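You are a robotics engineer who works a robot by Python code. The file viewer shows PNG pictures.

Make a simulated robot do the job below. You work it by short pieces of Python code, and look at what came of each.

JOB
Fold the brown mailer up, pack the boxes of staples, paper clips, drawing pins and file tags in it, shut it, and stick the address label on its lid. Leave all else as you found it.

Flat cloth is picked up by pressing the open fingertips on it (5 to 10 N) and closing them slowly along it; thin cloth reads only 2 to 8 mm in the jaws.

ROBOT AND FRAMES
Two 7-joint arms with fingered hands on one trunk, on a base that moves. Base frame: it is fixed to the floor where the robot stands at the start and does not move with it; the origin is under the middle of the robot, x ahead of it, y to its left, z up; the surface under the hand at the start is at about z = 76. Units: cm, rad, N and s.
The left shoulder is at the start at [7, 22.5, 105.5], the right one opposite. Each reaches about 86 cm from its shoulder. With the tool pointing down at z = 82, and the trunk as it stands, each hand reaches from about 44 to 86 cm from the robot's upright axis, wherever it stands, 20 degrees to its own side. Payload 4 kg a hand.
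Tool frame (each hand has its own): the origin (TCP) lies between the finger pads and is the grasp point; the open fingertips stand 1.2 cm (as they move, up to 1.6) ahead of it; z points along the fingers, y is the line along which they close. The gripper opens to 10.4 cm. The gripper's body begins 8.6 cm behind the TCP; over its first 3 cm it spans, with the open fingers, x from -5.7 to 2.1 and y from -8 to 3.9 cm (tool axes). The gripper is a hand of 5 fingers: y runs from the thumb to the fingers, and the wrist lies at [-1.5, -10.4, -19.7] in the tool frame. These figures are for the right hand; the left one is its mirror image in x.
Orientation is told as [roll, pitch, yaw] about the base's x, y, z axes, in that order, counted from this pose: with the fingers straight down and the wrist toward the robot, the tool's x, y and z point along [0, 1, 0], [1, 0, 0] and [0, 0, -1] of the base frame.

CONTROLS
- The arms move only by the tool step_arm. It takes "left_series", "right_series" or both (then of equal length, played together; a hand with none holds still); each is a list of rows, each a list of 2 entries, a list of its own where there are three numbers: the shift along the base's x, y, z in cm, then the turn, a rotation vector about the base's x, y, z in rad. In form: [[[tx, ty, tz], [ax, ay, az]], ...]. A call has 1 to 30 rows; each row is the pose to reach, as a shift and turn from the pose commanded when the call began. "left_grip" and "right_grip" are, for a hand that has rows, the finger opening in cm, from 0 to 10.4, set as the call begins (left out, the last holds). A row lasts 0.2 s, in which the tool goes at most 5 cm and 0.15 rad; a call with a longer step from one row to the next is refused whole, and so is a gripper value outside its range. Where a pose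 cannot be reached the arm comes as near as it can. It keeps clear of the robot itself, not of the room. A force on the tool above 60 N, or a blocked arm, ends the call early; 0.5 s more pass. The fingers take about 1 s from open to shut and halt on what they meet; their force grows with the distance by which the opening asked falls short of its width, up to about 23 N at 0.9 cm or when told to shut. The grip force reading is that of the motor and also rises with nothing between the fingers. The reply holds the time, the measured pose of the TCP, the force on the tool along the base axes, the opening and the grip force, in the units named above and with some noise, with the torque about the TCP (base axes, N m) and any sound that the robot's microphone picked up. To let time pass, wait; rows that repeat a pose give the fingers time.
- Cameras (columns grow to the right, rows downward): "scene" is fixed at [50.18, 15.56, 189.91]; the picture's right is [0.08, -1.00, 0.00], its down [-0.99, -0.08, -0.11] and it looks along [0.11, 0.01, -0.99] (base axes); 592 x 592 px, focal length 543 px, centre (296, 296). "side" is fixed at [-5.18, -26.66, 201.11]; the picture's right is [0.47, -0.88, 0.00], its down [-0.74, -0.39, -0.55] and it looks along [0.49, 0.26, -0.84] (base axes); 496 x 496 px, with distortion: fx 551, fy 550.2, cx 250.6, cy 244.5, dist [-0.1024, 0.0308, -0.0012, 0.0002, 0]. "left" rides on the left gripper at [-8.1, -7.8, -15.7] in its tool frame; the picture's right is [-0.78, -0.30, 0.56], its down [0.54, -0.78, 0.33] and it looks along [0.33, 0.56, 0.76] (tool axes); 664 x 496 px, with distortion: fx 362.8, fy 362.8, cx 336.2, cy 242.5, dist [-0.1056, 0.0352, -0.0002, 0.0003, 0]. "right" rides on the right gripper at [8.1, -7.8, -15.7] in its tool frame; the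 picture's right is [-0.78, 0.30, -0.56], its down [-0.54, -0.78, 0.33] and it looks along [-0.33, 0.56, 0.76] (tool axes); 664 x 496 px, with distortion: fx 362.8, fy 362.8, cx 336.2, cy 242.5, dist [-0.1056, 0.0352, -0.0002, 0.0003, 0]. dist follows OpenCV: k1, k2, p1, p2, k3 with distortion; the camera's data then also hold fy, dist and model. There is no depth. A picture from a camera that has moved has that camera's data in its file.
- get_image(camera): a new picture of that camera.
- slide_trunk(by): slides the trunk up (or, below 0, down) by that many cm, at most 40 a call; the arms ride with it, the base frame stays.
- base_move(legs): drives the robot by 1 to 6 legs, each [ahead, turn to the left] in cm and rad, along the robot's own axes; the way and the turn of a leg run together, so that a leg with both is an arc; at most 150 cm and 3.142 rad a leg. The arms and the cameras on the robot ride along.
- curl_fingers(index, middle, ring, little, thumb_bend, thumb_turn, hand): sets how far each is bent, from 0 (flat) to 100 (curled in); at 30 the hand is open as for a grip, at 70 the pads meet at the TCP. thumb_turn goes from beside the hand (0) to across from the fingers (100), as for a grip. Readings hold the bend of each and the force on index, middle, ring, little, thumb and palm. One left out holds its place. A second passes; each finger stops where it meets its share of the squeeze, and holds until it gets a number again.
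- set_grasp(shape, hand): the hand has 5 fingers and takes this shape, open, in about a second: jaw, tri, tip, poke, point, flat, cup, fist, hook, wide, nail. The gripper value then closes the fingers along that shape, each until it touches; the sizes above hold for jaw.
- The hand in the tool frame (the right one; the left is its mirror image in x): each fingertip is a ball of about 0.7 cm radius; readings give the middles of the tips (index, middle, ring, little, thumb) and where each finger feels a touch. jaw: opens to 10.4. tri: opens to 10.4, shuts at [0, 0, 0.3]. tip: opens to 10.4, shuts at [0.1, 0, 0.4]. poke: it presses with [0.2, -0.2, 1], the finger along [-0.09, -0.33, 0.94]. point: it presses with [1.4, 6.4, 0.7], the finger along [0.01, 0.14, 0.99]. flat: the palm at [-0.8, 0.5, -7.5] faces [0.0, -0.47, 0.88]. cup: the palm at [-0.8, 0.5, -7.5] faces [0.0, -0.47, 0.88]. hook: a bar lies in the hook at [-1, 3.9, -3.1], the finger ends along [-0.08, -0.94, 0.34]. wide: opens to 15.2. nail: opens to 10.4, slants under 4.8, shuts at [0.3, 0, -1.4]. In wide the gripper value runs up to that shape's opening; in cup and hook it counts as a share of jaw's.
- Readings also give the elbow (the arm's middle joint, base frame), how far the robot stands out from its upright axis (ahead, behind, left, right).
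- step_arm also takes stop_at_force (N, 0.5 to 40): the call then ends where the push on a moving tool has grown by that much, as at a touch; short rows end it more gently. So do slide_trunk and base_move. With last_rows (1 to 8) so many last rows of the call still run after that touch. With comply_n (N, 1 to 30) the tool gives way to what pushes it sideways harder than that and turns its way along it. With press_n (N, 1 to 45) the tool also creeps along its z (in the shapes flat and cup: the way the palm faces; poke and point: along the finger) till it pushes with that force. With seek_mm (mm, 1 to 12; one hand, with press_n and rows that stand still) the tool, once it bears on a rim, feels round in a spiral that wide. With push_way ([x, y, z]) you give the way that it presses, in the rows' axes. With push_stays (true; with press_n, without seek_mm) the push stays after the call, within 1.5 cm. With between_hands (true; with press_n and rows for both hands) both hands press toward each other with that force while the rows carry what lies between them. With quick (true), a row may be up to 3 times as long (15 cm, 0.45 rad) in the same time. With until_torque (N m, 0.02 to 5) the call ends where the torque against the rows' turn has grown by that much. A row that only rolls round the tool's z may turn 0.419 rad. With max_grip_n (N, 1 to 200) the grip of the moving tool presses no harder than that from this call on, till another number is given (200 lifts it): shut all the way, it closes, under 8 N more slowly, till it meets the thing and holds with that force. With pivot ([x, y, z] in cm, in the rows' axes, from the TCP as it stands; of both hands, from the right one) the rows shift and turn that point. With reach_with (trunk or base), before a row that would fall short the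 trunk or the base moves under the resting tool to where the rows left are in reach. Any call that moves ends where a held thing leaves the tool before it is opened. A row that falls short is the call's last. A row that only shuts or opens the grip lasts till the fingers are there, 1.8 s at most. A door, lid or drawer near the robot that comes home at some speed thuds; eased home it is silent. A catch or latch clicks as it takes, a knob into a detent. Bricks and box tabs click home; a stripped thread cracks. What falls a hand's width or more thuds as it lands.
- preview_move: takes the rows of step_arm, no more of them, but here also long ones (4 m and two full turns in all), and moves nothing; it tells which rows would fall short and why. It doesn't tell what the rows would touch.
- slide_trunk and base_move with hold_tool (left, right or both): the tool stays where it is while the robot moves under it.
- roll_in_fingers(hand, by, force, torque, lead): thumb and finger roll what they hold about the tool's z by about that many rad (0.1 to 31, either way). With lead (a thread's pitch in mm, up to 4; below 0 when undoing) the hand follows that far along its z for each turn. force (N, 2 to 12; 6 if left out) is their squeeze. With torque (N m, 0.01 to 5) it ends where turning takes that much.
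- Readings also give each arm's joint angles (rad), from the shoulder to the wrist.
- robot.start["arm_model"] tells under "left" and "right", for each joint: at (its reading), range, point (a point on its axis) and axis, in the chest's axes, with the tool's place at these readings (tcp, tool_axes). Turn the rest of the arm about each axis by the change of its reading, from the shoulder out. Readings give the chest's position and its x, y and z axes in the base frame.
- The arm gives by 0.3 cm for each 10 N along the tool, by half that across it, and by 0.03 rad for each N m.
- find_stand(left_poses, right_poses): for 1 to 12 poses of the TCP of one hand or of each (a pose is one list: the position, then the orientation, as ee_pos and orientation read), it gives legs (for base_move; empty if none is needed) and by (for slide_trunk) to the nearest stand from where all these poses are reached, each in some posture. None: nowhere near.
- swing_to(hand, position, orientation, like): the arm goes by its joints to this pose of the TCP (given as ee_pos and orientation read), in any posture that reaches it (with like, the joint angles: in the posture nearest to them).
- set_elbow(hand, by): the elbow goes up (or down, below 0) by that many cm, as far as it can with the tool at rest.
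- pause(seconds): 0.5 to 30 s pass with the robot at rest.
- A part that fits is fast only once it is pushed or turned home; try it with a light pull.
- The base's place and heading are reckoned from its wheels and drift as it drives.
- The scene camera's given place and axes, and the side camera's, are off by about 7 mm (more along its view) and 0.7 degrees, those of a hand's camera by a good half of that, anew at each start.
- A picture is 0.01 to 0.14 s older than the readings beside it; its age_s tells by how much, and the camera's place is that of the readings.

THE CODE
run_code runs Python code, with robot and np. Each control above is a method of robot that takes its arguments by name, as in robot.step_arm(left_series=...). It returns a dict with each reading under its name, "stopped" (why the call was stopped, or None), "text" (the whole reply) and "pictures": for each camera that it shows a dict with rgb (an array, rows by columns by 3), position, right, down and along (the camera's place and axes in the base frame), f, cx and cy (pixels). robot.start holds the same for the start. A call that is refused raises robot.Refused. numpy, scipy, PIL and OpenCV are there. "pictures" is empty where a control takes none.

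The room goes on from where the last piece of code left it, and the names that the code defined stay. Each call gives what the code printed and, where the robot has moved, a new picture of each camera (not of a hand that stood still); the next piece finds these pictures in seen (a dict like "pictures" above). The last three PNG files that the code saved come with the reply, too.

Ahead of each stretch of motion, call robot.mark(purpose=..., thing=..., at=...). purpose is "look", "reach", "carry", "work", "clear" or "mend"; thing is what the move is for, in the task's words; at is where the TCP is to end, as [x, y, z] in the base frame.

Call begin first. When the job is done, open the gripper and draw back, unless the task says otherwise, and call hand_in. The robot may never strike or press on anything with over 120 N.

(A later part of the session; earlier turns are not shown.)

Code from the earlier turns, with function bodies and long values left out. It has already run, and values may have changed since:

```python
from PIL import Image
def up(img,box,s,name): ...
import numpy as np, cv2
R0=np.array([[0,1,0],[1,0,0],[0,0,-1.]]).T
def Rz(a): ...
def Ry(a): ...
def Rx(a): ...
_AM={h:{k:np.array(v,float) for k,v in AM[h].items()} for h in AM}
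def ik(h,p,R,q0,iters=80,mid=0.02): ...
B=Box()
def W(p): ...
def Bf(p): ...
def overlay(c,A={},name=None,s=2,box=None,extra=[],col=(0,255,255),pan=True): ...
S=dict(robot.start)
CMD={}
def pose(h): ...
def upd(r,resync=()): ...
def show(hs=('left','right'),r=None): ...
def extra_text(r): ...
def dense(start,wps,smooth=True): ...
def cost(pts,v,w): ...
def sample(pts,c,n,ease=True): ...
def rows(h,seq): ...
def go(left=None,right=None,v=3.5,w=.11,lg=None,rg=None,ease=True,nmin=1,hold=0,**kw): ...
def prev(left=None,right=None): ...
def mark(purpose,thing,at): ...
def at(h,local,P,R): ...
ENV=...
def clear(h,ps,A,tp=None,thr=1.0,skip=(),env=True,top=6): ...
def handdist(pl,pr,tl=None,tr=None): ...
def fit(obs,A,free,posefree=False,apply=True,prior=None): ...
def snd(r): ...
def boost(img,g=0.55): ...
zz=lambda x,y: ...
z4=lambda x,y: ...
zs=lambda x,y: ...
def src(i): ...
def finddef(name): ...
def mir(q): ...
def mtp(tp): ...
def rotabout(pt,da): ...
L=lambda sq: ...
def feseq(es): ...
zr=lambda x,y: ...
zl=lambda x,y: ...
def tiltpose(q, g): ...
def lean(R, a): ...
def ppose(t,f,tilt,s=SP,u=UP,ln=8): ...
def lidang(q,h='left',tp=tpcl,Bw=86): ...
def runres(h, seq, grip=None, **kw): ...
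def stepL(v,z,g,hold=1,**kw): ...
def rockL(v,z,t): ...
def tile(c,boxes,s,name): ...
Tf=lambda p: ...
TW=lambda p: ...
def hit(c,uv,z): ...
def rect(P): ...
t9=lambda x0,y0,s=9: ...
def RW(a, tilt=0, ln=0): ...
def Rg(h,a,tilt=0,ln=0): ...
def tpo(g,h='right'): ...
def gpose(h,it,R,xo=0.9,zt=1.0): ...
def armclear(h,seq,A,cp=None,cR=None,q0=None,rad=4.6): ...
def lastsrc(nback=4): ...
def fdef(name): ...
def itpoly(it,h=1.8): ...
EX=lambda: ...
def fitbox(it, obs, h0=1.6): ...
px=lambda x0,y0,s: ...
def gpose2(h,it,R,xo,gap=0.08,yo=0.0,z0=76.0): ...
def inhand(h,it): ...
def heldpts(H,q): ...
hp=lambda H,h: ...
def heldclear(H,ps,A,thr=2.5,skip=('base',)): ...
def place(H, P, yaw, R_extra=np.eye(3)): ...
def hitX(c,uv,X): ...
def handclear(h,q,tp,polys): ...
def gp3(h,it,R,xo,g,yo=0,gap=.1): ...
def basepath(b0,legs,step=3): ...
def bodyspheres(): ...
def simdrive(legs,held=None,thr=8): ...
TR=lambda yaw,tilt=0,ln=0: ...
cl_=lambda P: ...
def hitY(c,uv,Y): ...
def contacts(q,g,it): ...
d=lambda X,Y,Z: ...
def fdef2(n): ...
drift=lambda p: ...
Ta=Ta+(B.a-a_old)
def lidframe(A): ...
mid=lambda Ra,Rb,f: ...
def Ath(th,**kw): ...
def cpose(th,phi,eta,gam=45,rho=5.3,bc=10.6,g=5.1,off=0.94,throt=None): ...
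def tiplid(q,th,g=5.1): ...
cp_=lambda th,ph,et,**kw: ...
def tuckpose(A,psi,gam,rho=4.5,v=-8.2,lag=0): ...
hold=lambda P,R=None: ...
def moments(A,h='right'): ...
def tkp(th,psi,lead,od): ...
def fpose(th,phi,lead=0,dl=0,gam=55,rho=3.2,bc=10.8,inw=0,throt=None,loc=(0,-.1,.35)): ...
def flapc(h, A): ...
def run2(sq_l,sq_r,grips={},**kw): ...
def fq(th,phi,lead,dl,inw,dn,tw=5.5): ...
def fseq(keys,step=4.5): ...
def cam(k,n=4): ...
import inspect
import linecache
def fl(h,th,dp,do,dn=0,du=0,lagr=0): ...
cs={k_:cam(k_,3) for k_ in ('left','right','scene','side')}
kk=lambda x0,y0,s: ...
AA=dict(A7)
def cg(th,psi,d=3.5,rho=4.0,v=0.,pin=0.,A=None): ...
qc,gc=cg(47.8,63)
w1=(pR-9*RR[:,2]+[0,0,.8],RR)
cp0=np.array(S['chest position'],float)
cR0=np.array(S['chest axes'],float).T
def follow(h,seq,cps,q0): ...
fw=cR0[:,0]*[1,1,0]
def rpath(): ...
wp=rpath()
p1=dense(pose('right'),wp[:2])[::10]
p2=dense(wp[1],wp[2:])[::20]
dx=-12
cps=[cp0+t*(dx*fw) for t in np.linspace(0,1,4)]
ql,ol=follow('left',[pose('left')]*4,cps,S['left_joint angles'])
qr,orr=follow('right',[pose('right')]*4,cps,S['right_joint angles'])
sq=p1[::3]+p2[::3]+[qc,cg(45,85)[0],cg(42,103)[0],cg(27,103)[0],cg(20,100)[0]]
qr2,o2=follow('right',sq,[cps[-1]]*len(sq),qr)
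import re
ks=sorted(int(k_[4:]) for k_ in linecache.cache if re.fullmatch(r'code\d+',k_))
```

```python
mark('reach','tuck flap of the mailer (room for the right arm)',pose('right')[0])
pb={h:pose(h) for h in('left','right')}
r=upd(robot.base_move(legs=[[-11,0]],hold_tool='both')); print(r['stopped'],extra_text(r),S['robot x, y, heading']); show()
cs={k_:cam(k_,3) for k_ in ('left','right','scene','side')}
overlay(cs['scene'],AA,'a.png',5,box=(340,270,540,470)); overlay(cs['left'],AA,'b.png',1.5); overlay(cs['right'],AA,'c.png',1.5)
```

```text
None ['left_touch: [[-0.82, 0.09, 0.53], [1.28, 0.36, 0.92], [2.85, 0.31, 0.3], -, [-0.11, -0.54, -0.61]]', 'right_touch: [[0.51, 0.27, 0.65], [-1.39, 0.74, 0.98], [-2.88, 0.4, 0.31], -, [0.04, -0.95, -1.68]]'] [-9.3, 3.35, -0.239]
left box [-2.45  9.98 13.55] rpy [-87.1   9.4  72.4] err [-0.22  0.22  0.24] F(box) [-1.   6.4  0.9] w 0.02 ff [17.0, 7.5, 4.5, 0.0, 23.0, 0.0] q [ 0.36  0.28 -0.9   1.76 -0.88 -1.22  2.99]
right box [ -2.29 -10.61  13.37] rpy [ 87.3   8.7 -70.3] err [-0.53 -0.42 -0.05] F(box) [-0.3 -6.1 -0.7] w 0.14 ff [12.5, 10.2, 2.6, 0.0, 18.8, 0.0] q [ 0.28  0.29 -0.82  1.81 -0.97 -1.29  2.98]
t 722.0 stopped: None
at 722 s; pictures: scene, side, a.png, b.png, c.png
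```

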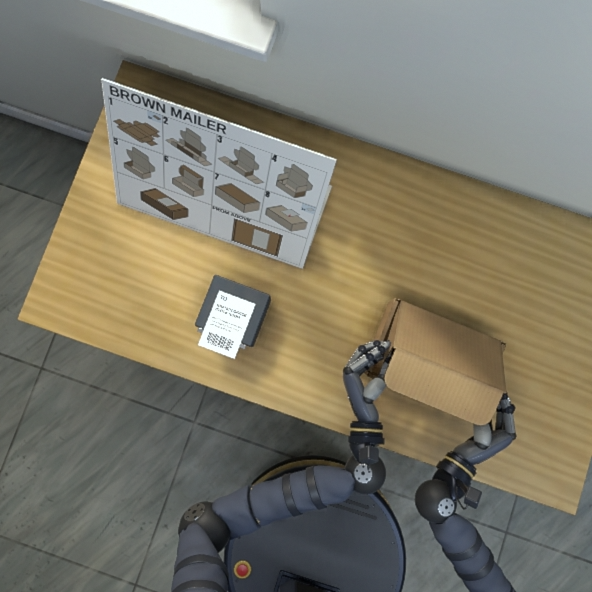

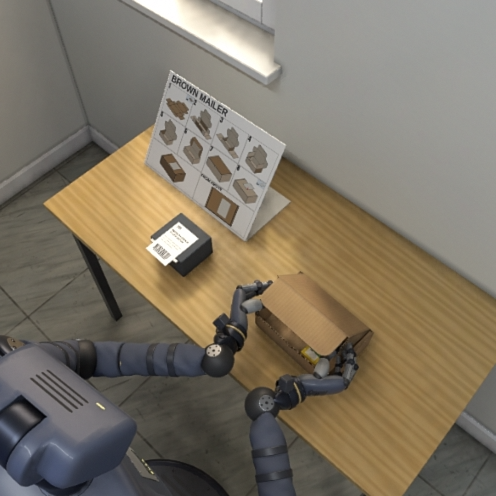

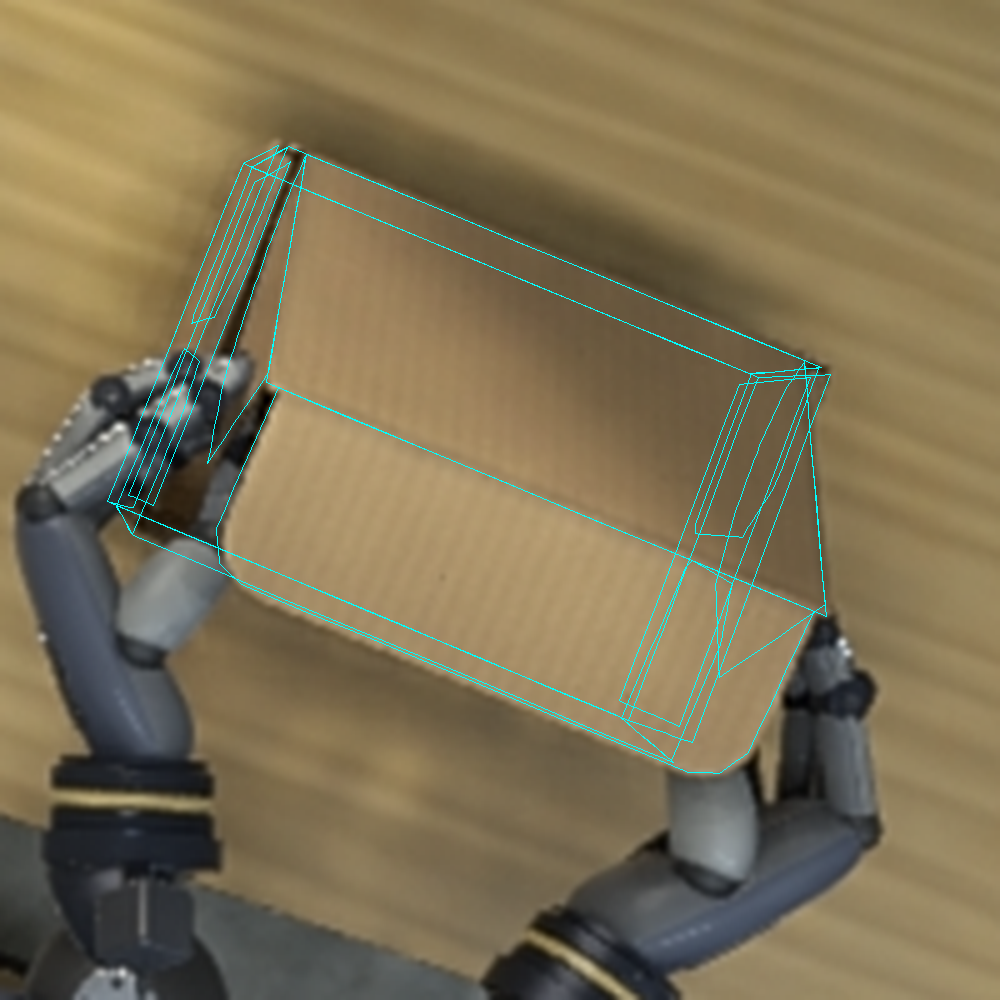

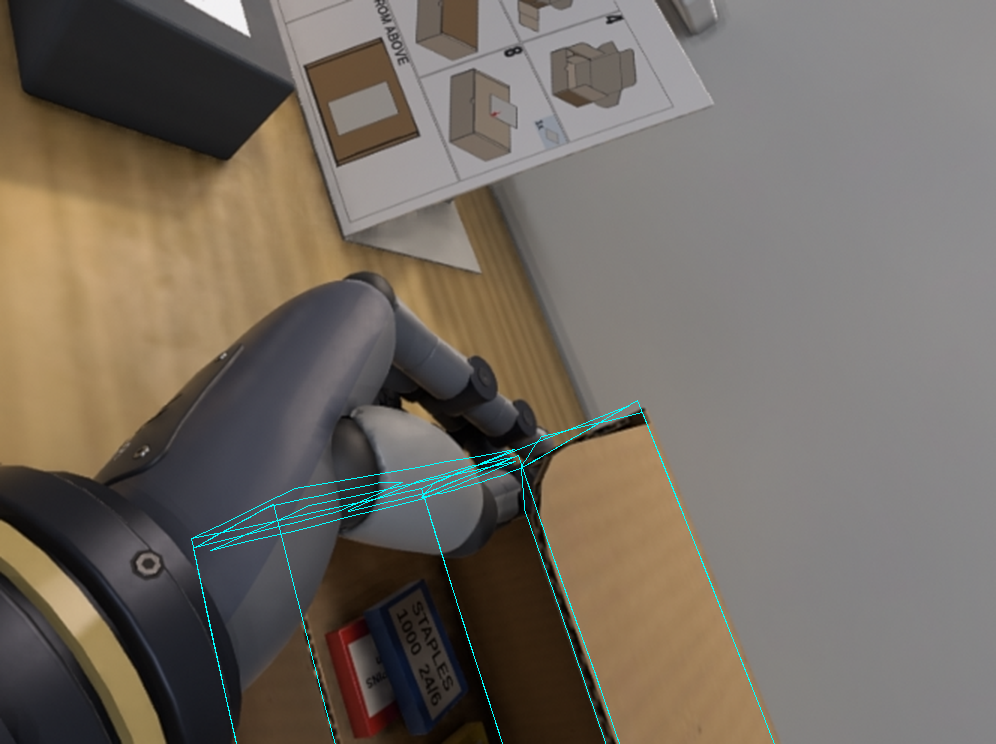

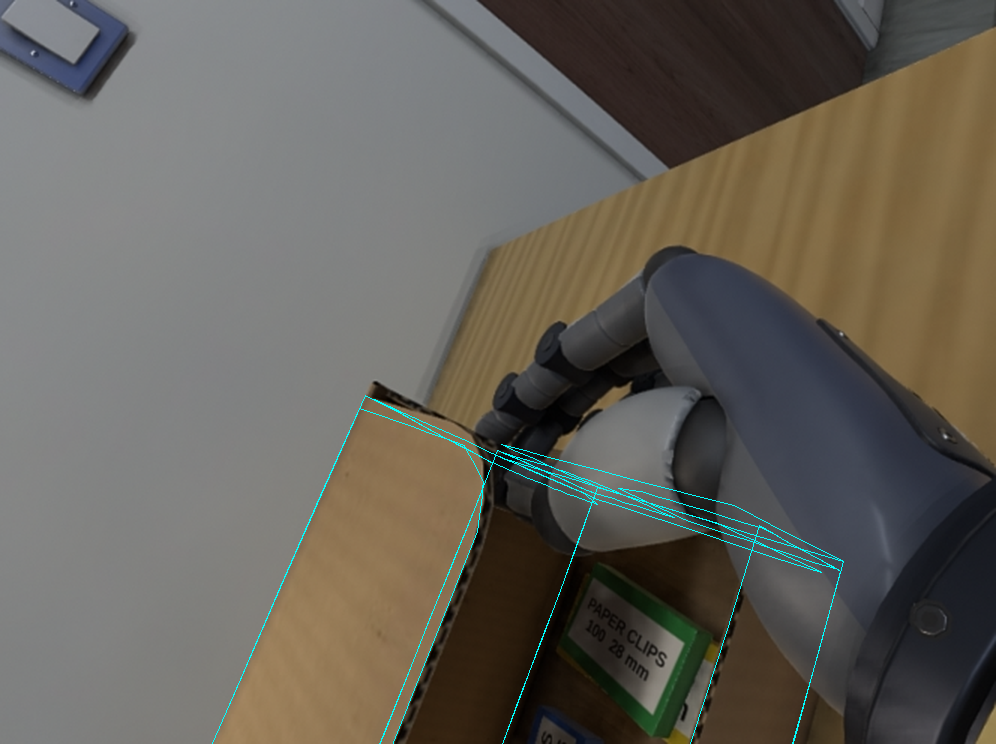

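```python
dsh=np.mean([pose(h)[0]-pb[h][0] for h in('left','right')],axis=0)
for h in('left','right'): CMD[h]=(CMD[h][0]+dsh,CMD[h][1])
B.o=B.o+Rz(B.a)@[-.1,-.2,0]; AA['lid']=180-AA['B']-47.0
qc,gc=cg(47,63); wp=rpath()
r0=(CMD['right'][0]+Rz(B.a)@[0,-.2,0],CMD['right'][1])
d=dense(r0,wp[:2]); sr=[r0,r0]+sample(d,cost(d,2.4,.09),7,True)
loc=np.array([0,-.05,.35]); PL=CMD['left'][0]+CMD['left'][1]@loc; RL=CMD['left'][1]
sl=[at('left',loc,PL+Rz(B.a)@[0,.3*min(1,(i+1)/2),-.08],Rz(a_)@RL) for i,a_ in enumerate([1,2,2.5,3,4,5,5,5,5])]
rr=robot.preview_move(left_series=rows('left',sl),right_series=rows('right',sr)); print(rr['text'][:200])
clear('right',sr,AA,tpo(2.8),thr=1.0)
if 'every row' in rr['text']:
    mark('clear','right side flap of the mailer',sr[-1][0])
    r=run2(sl,sr,{'right':2.8},max_grip_n=11); show(); print(snd(r))
    cs={k_:cam(k_,3) for k_ in ('left','right','scene','side')}
    overlay(cs['scene'],AA,'a.png',5,box=(340,270,540,470)); overlay(cs['left'],AA,'b.png',1.5); overlay(cs['right'],AA,'c.png',1.5)
```

```text
every row is in reach
left fingertips at the last pose, as now bent (base frame): [[52.3, -3.2, 90.4], [52.2, -3.1, 88.6], [51.5, -3.2, 86.9], [50.0, -3.2, 85.6], [51.4, -4.3, 89.9]]
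right fingertips 
right [(0.5, 'littletip', 'R', '@0'), (0.8, 'middletip', 'fR', '@1'), (0.8, 'thumbtip', 'fR', '@2'), (0.9, 'indextip', 'fR', '@0'), (0.9, 'littletip', 'FR', '@0'), (0.9, 'ringtip', 'fR', '@1')]
left box [-2.4  10.2  13.44] rpy [-87.2   9.4  76.2] err [-0.08  0.1   0.37] F(box) [-0.7  1.7  2.9] w 0.02 ff [10.1, 1.1, 2.8, 0.1, 12.4, 0.0] q [ 0.33  0.2  -0.85  1.73 -0.96 -1.23  2.96]
right box [ -8.58 -17.87  17.11] rpy [ 75.1   2.4 -60.6] err [-0.08  0.13  0.11] F(box) [-0.2 -0.6 -0.1] w 2.95 ff [0.1, 0.1, 0.0, 0.0, 0.0, 0.0] q [ 0.05  0.6  -0.6   2.28 -0.62 -1.22  2.56]
t 724.8 stopped: None
[]
at 725 s; pictures: scene, right, left, side, a.png, b.png, c.png
```

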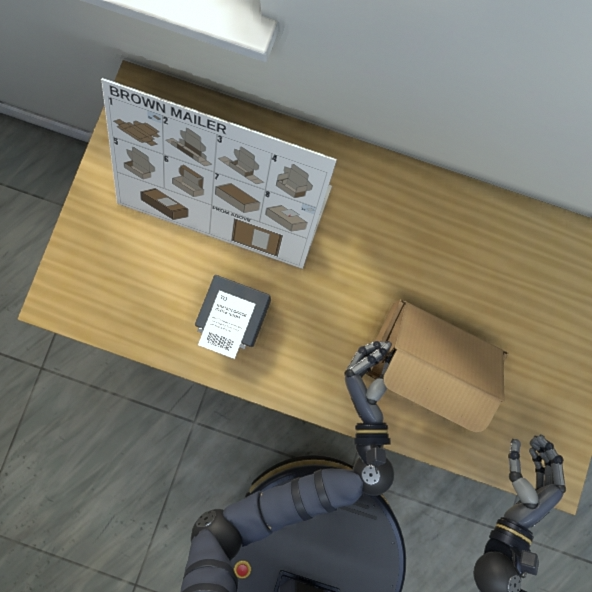

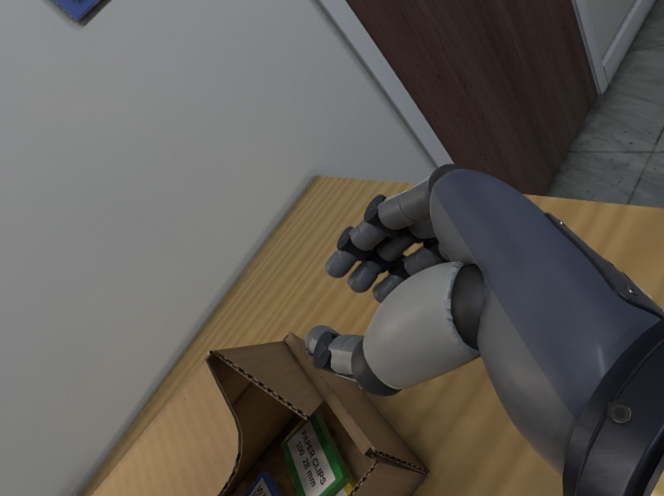

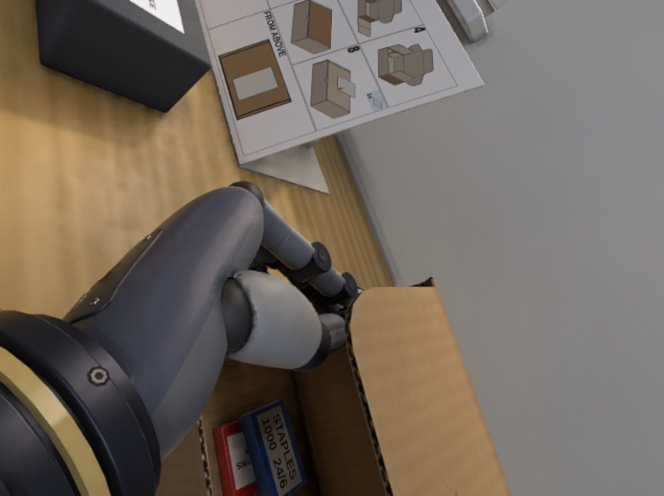

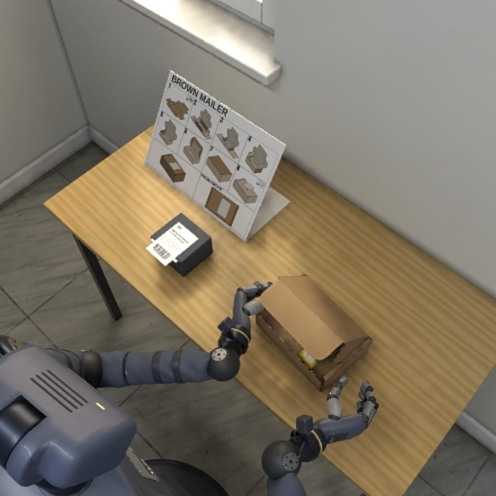

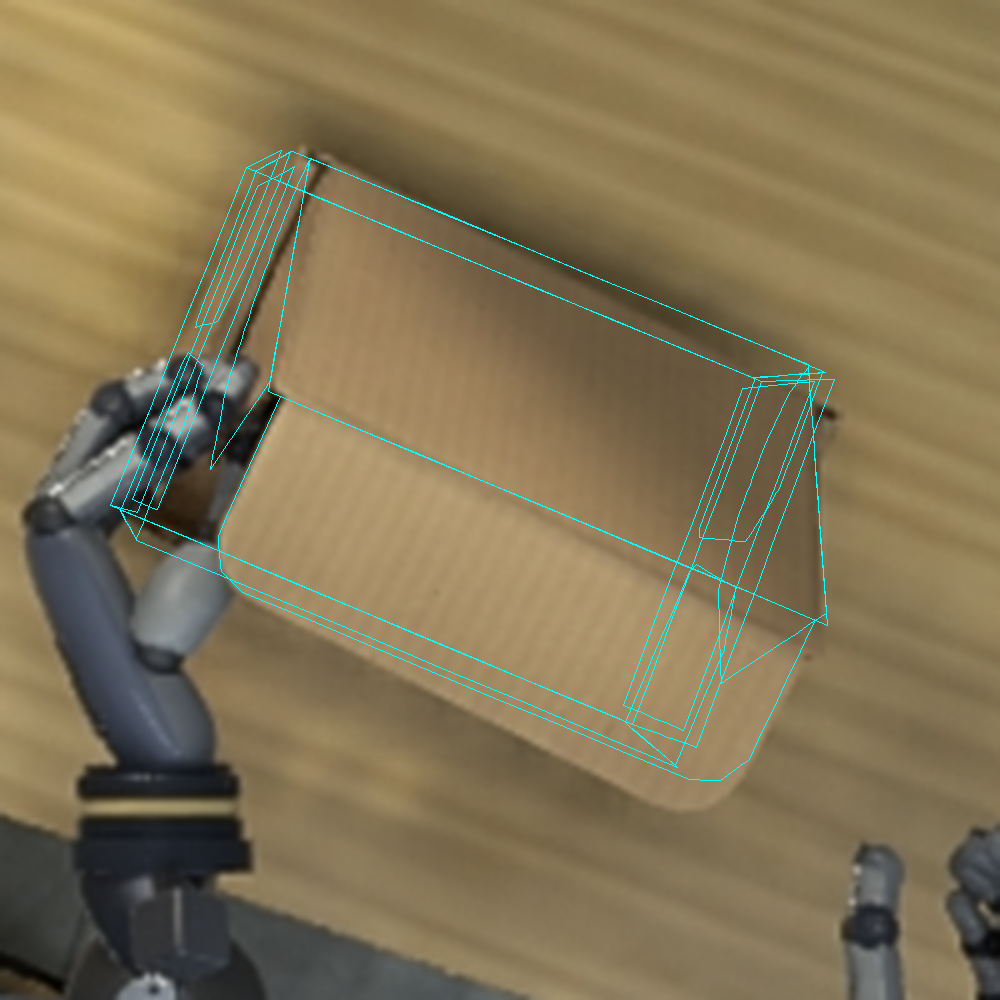

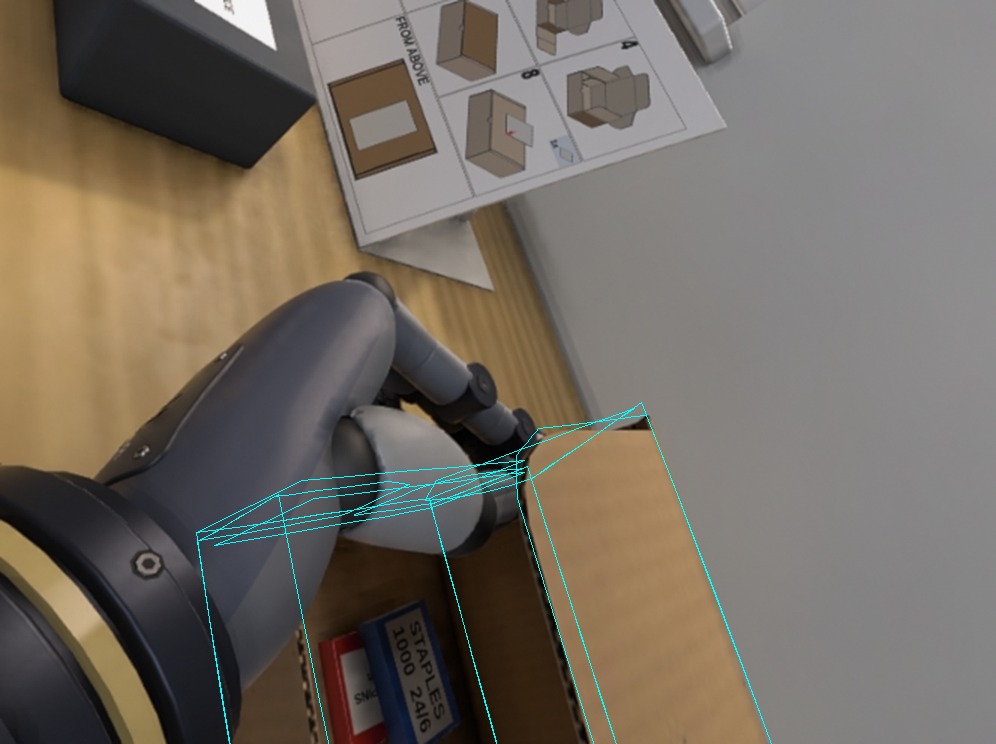

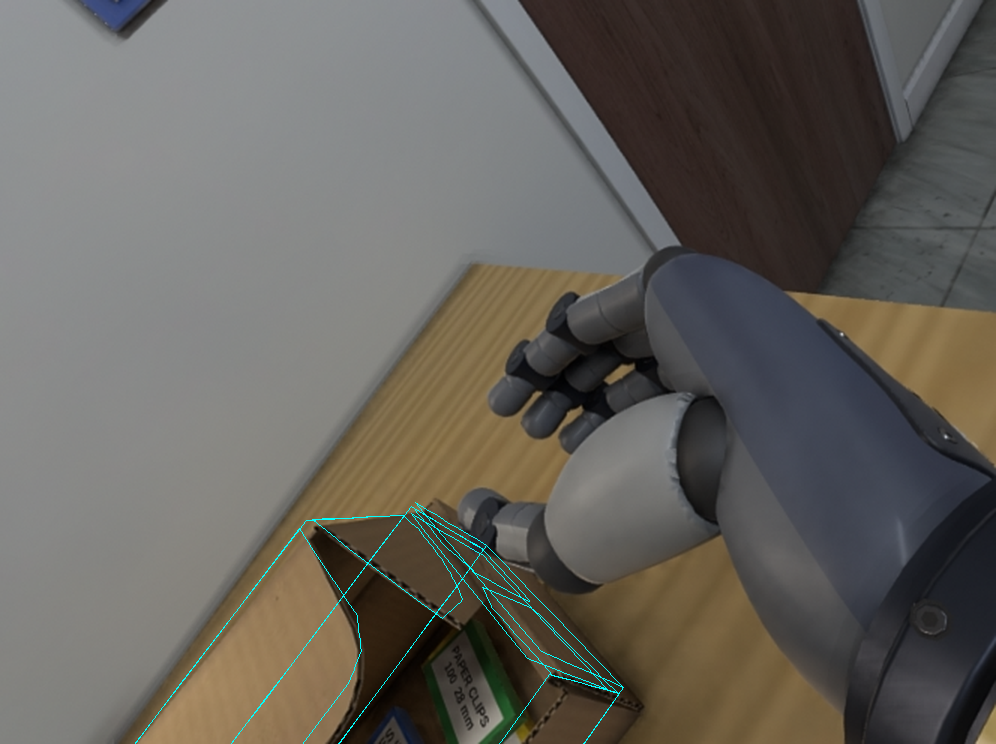

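```python
up(boost(cs['right']['rgb'],.65),(70,310,450,496),3,'a.png'); up(boost(cs['side']['rgb'],.7),(230,250,390,410),6,'b.png'); up(boost(cs['scene']['rgb'],.75),(340,270,540,470),5,'c.png')
```

```text
at 725 s; pictures: a.png, b.png, c.png
```

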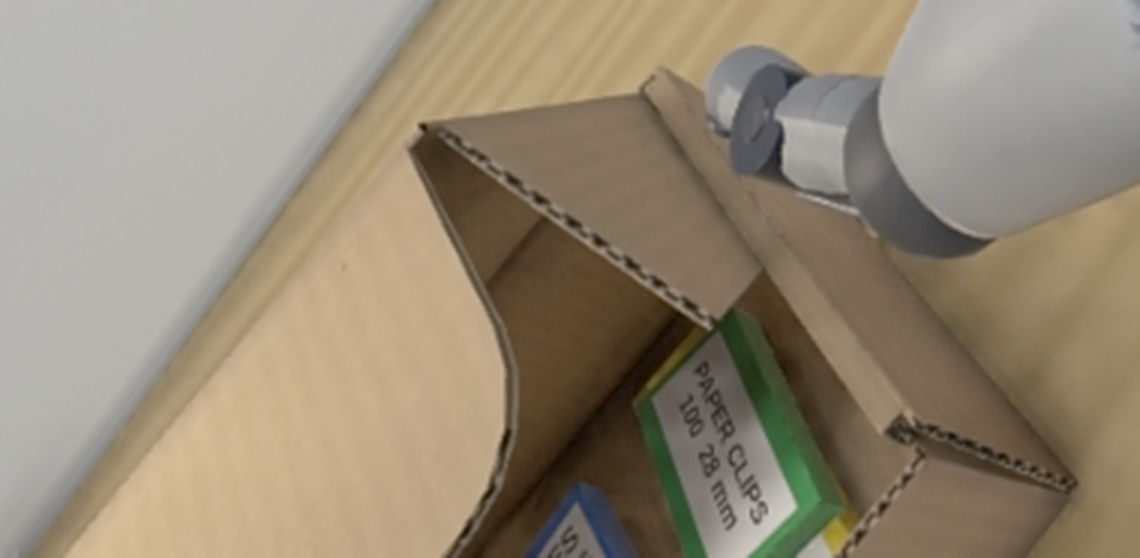

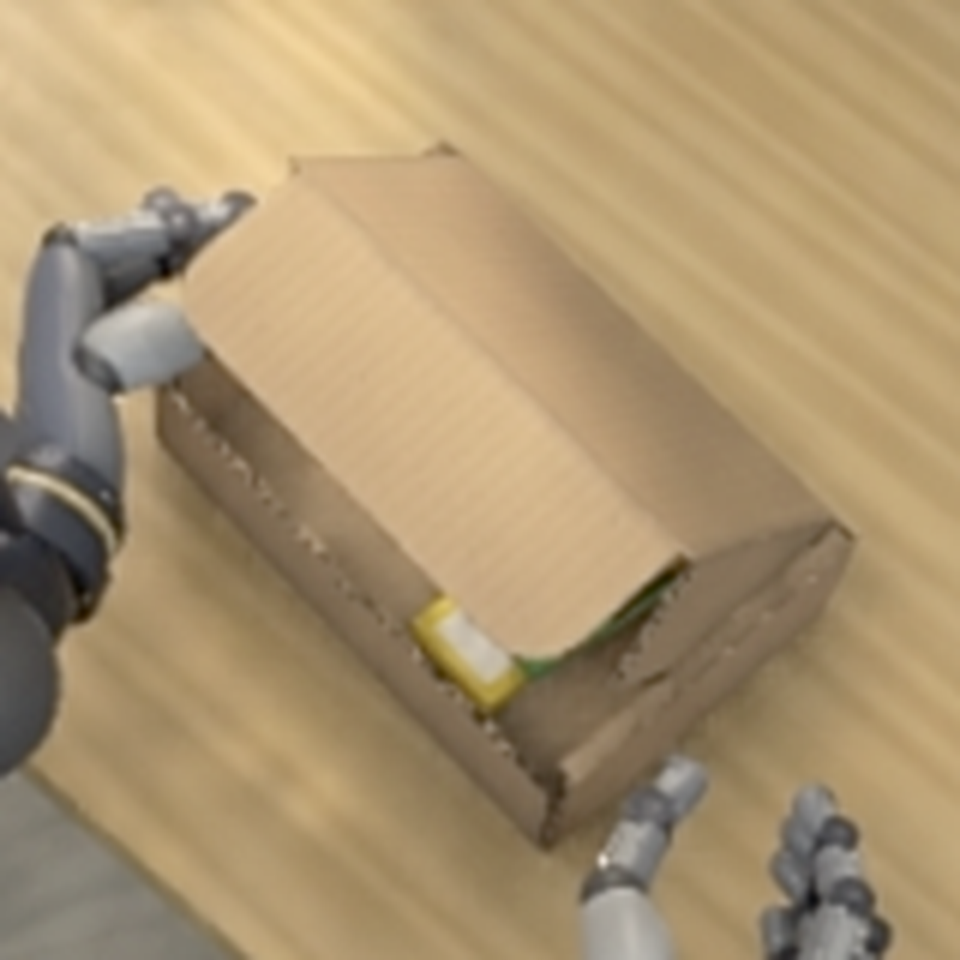

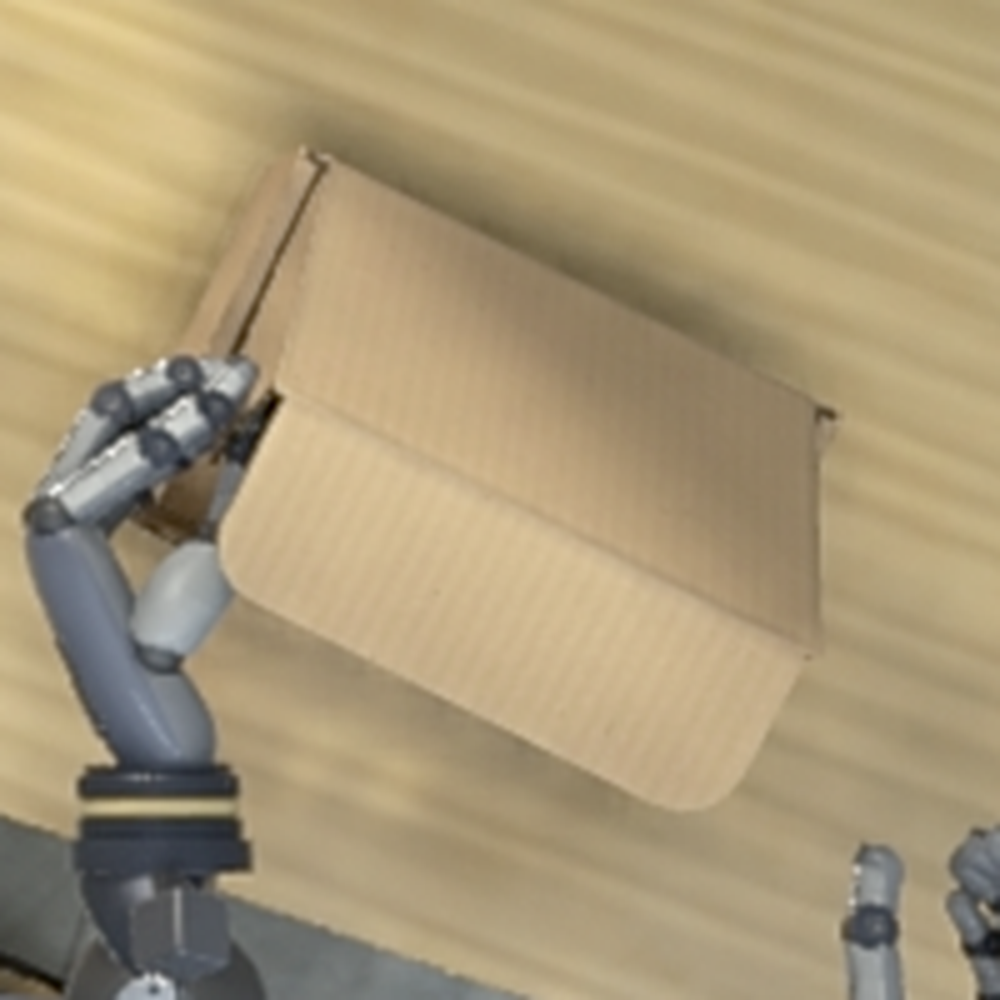

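```python
a=kk(340,270,5); b=kk(230,250,6); c_=kk(70,310,3); hq=kk(0,0,1.5)
sc,sd,cl,cr=cs['scene'],cs['side'],cs['left'],cs['right']
obs=[(sc,a(326,160),'lid',1),(sc,a(816,403),'lid',0),(sc,a(275,389),'lid',2),(sc,a(821,657),'lid',3),
     (sc,a(300,628),'tk',(3,4)),(sc,a(620,789),'tk',(3,4)),
     (sd,b(457,155),'lid',1),(sd,b(832,519),'lid',0),(sd,b(292,160),'lid',2),(sd,b(690,560),'lid',3),(sd,b(300,437),'tk',(3,4)),(sd,b(480,632),'tk',(3,4)),
     (sd,b(262,488),'F',(2,3)),(sd,b(510,742),'F',(2,3)),(sd,b(250,545),'F',(0,1)),(sd,b(450,752),'F',(0,1)),(sd,b(547,848),'R',0),
     (cl,hq(648,418),'lid',2),(cl,hq(548,620),'tk',(3,4)),(cl,hq(586,738),'tk',(3,4)),(cl,hq(299,635),'F',(2,3)),(cl,hq(318,738),'F',(2,3)),
     (cr,c_(424,127),'lid',3),(cr,c_(646,91),'lid',0),(cr,c_(712,324),'fR',5),(cr,c_(1072,486),'R',0),(cr,c_(912,415),'R',3),(cr,c_(918,456),'F',(2,3)),(cr,c_(848,550),'F',(2,3)),(cr,c_(456,550),'tk',(3,4))]
A8=fit(obs,AA,['lid','B','F','tk','fR'],posefree=True); AA=dict(A8); thc=180-AA['B']-AA['lid']; print(thc,lidframe(AA)[0],B.a); show()
overlay(cr,AA,'a.png',3,box=(70,310,450,496))
qc,gc=cg(thc,AA['tk']+3,v=.3); print(gc,Bf(qc[0]))
RR=CMD['right'][1]
w3=(W([-4.5,-16,23.5]),mid(RR,qc[1],.42)); w4=(W([-2.5,-7,24.5]),mid(RR,qc[1],.86)); w5=(qc[0]-2.5*qc[1][:,2],qc[1])
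p2=dense(CMD['right'],[w3,w4,w5])[::15]; clear('right',p2,AA,tpo(gc),thr=2.5); clear('right',[qc],AA,tpo(gc),thr=.8)
prev(right=[w3,w4,w5,qc,cg(42,103)[0],cg(20,100)[0]])
for ps in (65,70,75,80): clear('left',[pose('left')],dict(AA,tk=ps),np.array(S['left_fingertips']),thr=1,skip=('fL',))
```

```text
{'lid': 43.7, 'B': 89.1, 'F': 84.0, 'tk': 59.8, 'fR': 87.7} pose [-0.64 -0.35 -3.61] res(mm) [ 1.8  2.6 -0.   0.4  0.1  1.2 -0.2  1.4 -1.6 -2.3  1.7  1.7  1.1 -1.3
 -0.6  1.3  1.4  0.   1.  -1.3 -2.7 -4.  -0.7  0.5  0.1  3.1 -0.8 -3.
 -0.7  0.4  2.   1.1 -0.9  0.9 -6.   2.7  0.1  0.1 -0.7 -0.2 -1.8  1.
 -0.1  0.8 -0.4]
47.17030215360294 [7.82171011 0.         7.69903803] -22.213027230772592
left box [-2.43 10.41 13.44] rpy [-87.2   9.4  79.9] err [-0.09  0.09  0.37] F(box) [-0.8  1.6  2.9] w 0.02 ff [10.1, 1.1, 2.8, 0.1, 12.4, 0.0] q [ 0.33  0.2  -0.85  1.73 -0.96 -1.23  2.96]
right box [ -6.83 -17.99  17.11] rpy [ 75.1   2.4 -57. ] err [-0.09  0.12  0.11] F(box) [-0.2 -0.6 -0.1] w 2.95 ff [0.1, 0.1, 0.0, 0.0, 0.0, 0.0] q [ 0.05  0.6  -0.6   2.28 -0.62 -1.22  2.56]
t 724.8 stopped: None
5.720488315010918 [-2.61588285  0.3        17.77752386]
right [(2.3, 'indextip', 'lid', '@30'), (2.3, 'middletip', 'lid', '@30'), (2.4, 'thumbtip', 'tk', '@30')]
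right [(-0.1, 'thumbtip', 'tk', '@0'), (0.0, 'indextip', 'lid', '@0'), (-0.0, 'middletip', 'lid', '@0'), (0.4, 'ringtip', 'lid', '@0')]
preview: every row is in reach
right fingertips at the last pose, as now bent (base frame): [[46.8, -11.9, 88.2], [46.2, -13.5, 88.2], [45.5, -15.0, 88.5], [44.3, -16.2, 89.7], [43.2, -11.1, 86.0]]
left [(0.3, 'little', 'L', '@0'), (0.5, 'thenar', 'tk', '@0'), (0.6, 'little', 'FL', '@0'), (0.6, 'little', 'Li', '@0'), (0.6, 'littletip', 'FL', '@0'), (0.6, 'littletip', 'L', '@0'), (0.6, 'littletip', 'Li', '@0'), (0.8, 'little', 'F', '@0')]
left [(-0.1, 'thenar', 'tk', '@0'), (0.3, 'little', 'L', '@0'), (0.6, 'little', 'FL', '@0'), (0.6, 'little', 'Li', '@0'), (0.6, 'littletip', 'FL', '@0'), (0.6, 'littletip', 'L', '@0'), (0.6, 'littletip', 'Li', '@0'), (0.8, 'little', 'F', '@0'), (0.8, 'thumb', 'tk', '@0')]
left [(-0.6, 'thenar', 'tk', '@0'), (0.2, 'thumb', 'tk', '@0'), (0.3, 'little', 'L', '@0'), (0.6, 'little', 'FL', '@0'), (0.6, 'little', 'Li', '@0'), (0.6, 'littletip', 'FL', '@0'), (0.6, 'littletip', 'L', '@0'), (0.6, 'littletip', 'Li', '@0'), (0.8, 'little', 'F', '@0')]
left [(-0.8, 'thenar', 'tk', '@0'), (-0.4, 'thumb', 'tk', '@0'), (0.3, 'little', 'L', '@0'), (0.6, 'little', 'FL', '@0'), (0.6, 'little', 'Li', '@0'), (0.6, 'littletip', 'FL', '@0'), (0.6, 'littletip', 'L', '@0'), (0.6, 'littletip', 'Li', '@0'), (0.8, 'little', 'F', '@0')]
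at 725 s; pictures: scene, side, a.png
```

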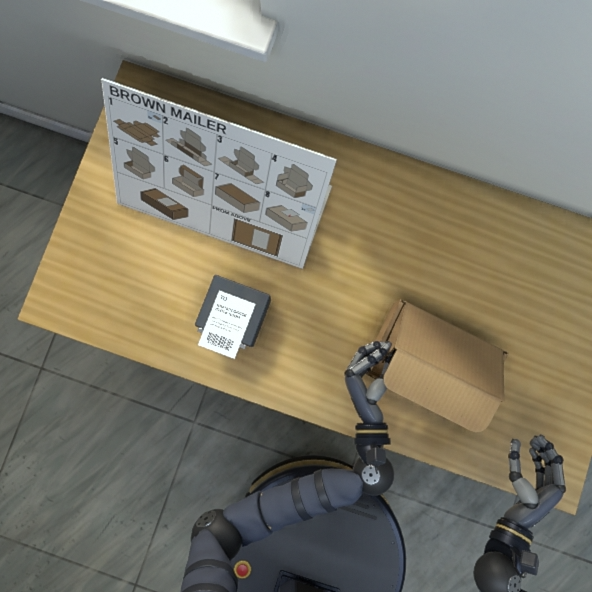

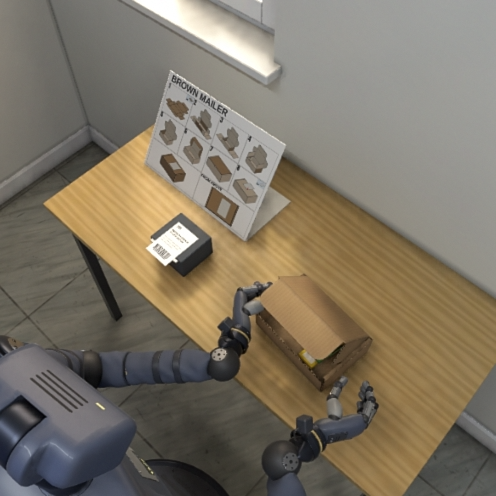

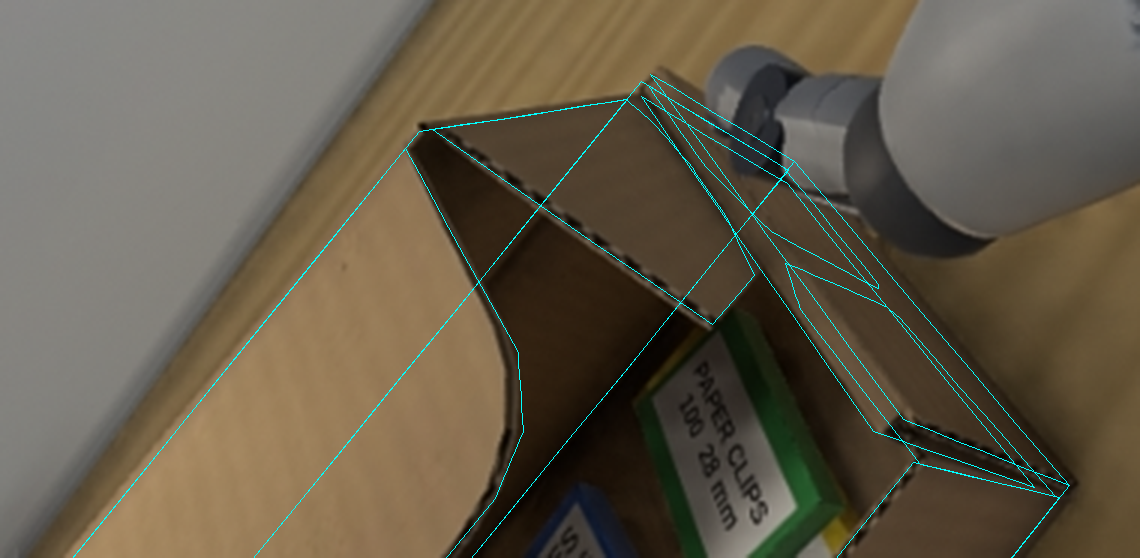

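```python
mark('reach','tuck flap and lid of the mailer',qc[0])
w5=(qc[0]-1.2*qc[1][:,2],qc[1])
r=go(right=[w3,w4,(qc[0]-3.5*qc[1][:,2],qc[1]),w5],rg=5.7,v=3.8,w=.12); show(); print(S['right_fingertips'])
if not r['stopped'] and not r.get('off'):
    r=go(right=[(qc[0]+.5*qc[1][:,2],qc[1])],v=.45,ease=False,stop_at_force=3.5,hold=1); show(); print(S.get('right_touch'))
cs={k_:cam(k_,3) for k_ in ('left','right','scene','side')}
overlay(cs['left'],AA,'b.png',1.5); overlay(cs['right'],AA,'c.png',1.5)
```

```text
> ['left_touch: [[-0.73, -0.26, 0.44], [1.28, 0.08, 0.54], [2.74, 0.17, 0.16], -, [-0.09, -0.53, 0.37]]', "right joints allow a turn about the tool's z of: [1.396, -2.094]"]
left box [-2.28 10.18 13.59] rpy [-87.    9.3  80. ] err [ 0.06 -0.14  0.52] F(box) [0.1 1.9 0.9] w 0.02 ff [9.7, 1.0, 2.9, 0.0, 12.6, 0.0] q [ 0.33  0.2  -0.85  1.73 -0.96 -1.24  2.96]
right box [-2.39  0.33 19.07] rpy [ 0.2 14.3  0.1] err [-0.07  0.03  0.13] F(box) [-0.5 -0.4  0.1] w 5.57 ff [0.0, 0.0, 0.0, 0.0, 0.0, 0.0] q [ 1.27  0.22 -1.11  1.43  0.83 -1.75  1.14]
t 728.4 stopped: None
[[0.64, 3.45, 0.45], [-1.12, 3.55, 0.42], [-2.71, 3.6, 0.15], [-4.32, 3.76, -1.27], [0.03, -3.71, 0.35]]
  > ['left_touch: [[-0.58, -0.18, 0.55], [1.23, 0.1, 0.47], [2.85, 0.25, 0.09], -, [-0.14, -0.54, 0.32]]', 'right_touch: [-, [-0.96, 3.51, 1.28], -, -, [0.0, -3.39, 0.89]]', "right joints allow a turn about the tool's z of: [1.396, -2.094]", "stopped in row 5 (right hand): the force on the tool changed by as much as was asked; the commanded pose now lies on the row's line, as far along as the tool got"]
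left box [-2.28 10.22 13.55] rpy [-87.    9.3  80. ] err [ 0.06 -0.1   0.48] F(box) [-0.9  0.2 -0.6] w 0.02 ff [9.4, 1.2, 3.1, 0.0, 12.7, 0.1] q [ 0.33  0.2  -0.85  1.73 -0.96 -1.24  2.96]
right box [-2.76  0.15 17.93] rpy [ 0.2 14.3  0.1] err [0. 0. 0.] F(box) [0.5 0.  1.4] w 5.68 ff [0.2, 1.3, 0.0, 0.1, 0.4, 0.0] q [ 1.24  0.23 -1.11  1.46  0.81 -1.74  1.15]
t 729.9 stopped: stopped in row 5 (right hand): the force on the tool changed by as much as was asked; the commanded pose now lies on the row's line, as far along as the tool got
[None, [-0.96, 3.51, 1.28], None, None, [0.0, -3.39, 0.89]]
at 730 s; pictures: scene, right, side, b.png, c.png
```

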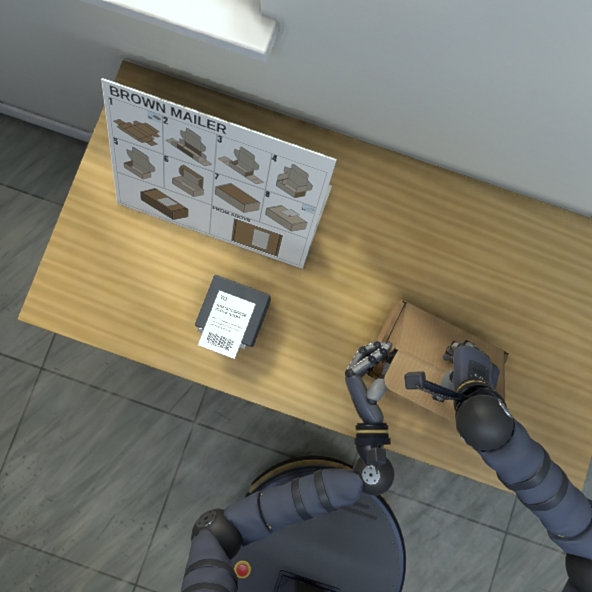

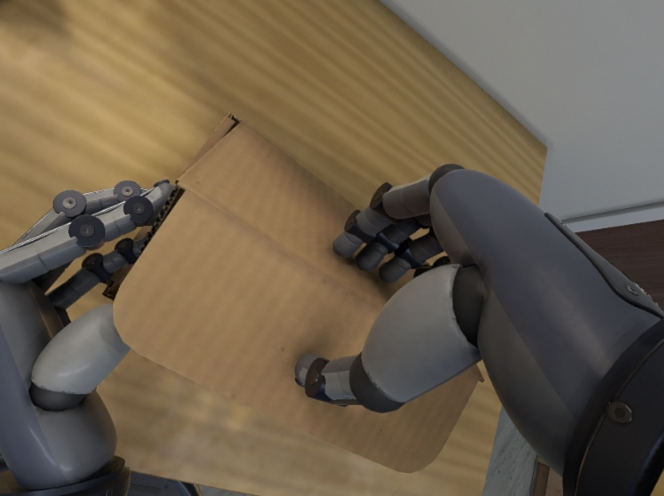

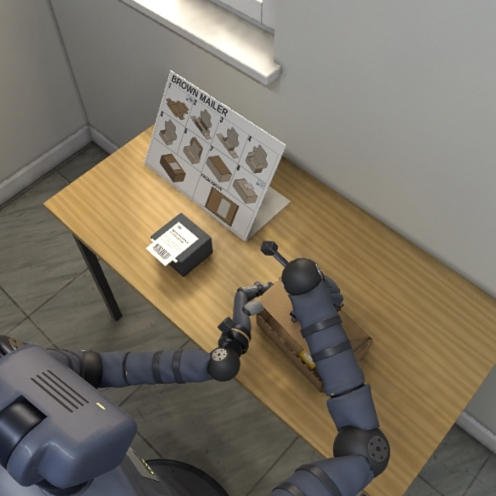

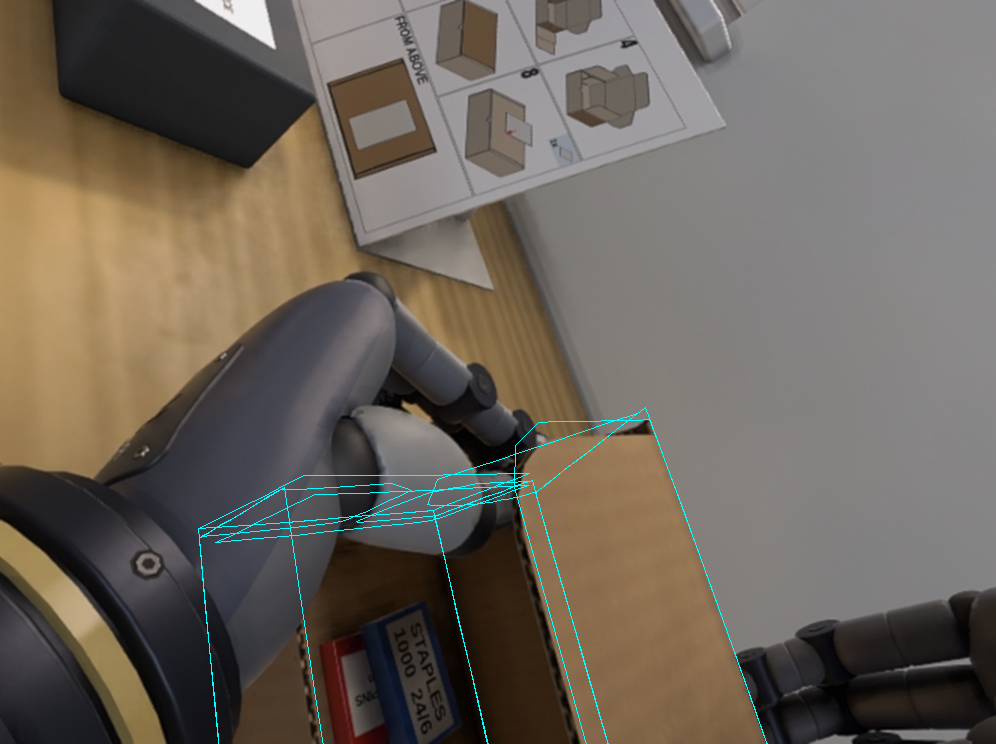

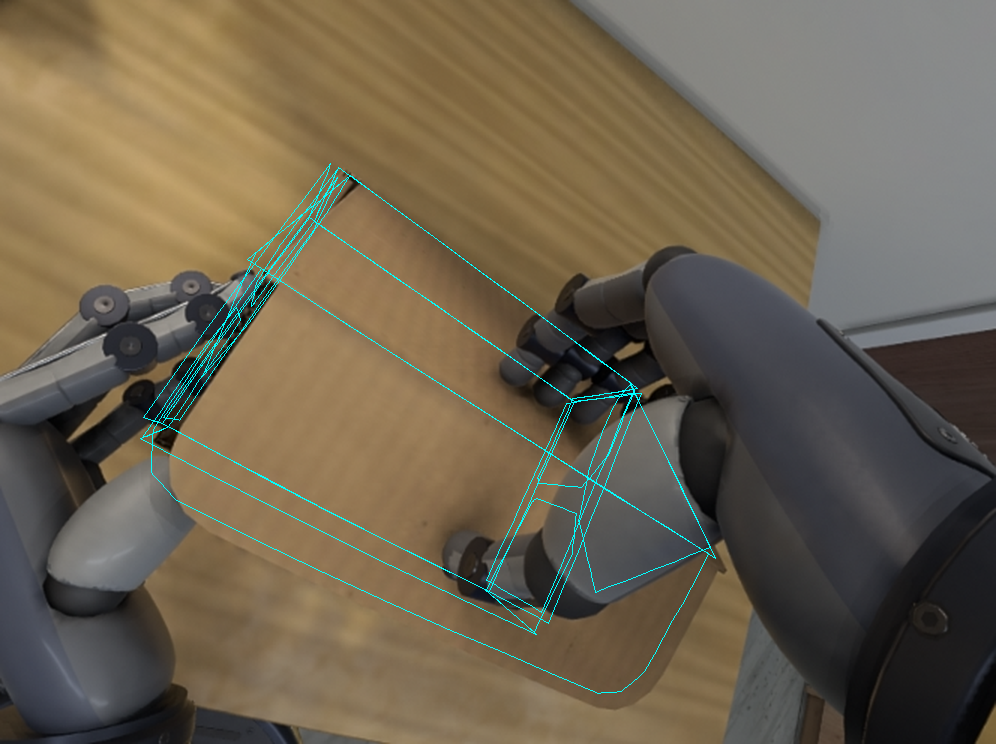

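```python
RT=lambda yaw=0,tilt=0,roll=0:Rz(Ta+yaw)@Ry(-tilt)@Rx(roll)@R0
pL,RL=CMD['left']; qpre=(TW([29,41,89.5]),RT(0,55))
l1=(pL-6*RL[:,2]+Rz(B.a)@[0,.5,.6],RL); l2=(W([-9.5,18,15.5]),mid(RL,qpre[1],.15))
p1=dense((pL,RL),[l1,l2])[::10]; p2=dense(l2,[qpre])[::20]
clear('left',p1,dict(AA,tk=63,fL=89),tpo(2.8,'left'),thr=1.0); clear('left',p2,AA,tpo(2.8,'left'),thr=3)
print([handdist(q,pose('right'),tpo(2.8,'left'),tpo(5.7))[0] for q in p1[::3]+p2[::3]])
prev(left=[l1,l2,qpre]); armclear('left',p2[::4]+[qpre],AA); print(Ta,Bf(qpre[0]))
```

```text
left [(0.2, 'littletip', 'L', '@0'), (0.4, 'littletip', 'FL', '@0'), (0.6, 'ringtip', 'fL', '@0'), (0.7, 'little', 'L', '@0'), (0.7, 'littletip', 'Li', '@0'), (0.7, 'middletip', 'fL', '@0'), (0.9, 'littletip', 'fL', '@0'), (1.0, 'thenar', 'tk', '@2')]
left []
[6.3, 7.4, 8.6, 11.0, 13.7, 14.4, 18.6, 22.7, 26.9, 29.2, 31.7, 34.3]
preview: every row is in reach
left fingertips at the last pose, as now bent (base frame): [[42.0, 29.3, 89.7], [42.7, 31.0, 90.2], [42.8, 32.6, 90.4], [41.9, 34.4, 90.6], [41.5, 30.1, 88.8]]
[-10.  18.  16.] err 0.0 mar 0.44 j7 reach 36.2 elb [-58.  26.   8.] tk 17.7
[-13.  22.  15.] err 0.0 mar 0.36 j4 reach 33.9 elb [-63.  28.  10.] tk 22.4
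[-16.  27.  15.] err 0.0 mar 0.31 j4 reach 32.5 elb [-68.  31.  12.] disp 23.5
[-19.  31.  14.] err 0.0 mar 0.29 j4 reach 32.1 elb [-72.  33.  15.] disp 25.0
[-22.  35.  14.] err 0.0 mar 0.31 j4 reach 32.7 elb [-75.  32.  17.] disp 27.4
[-24.  38.  13.] err 0.0 mar 0.34 j4 reach 33.3 elb [-77.  30.  16.] disp 28.9
-15.05808177115568 [-24.05914227  37.63194223  13.22      ]
at 730 s; pictures: scene, side
```

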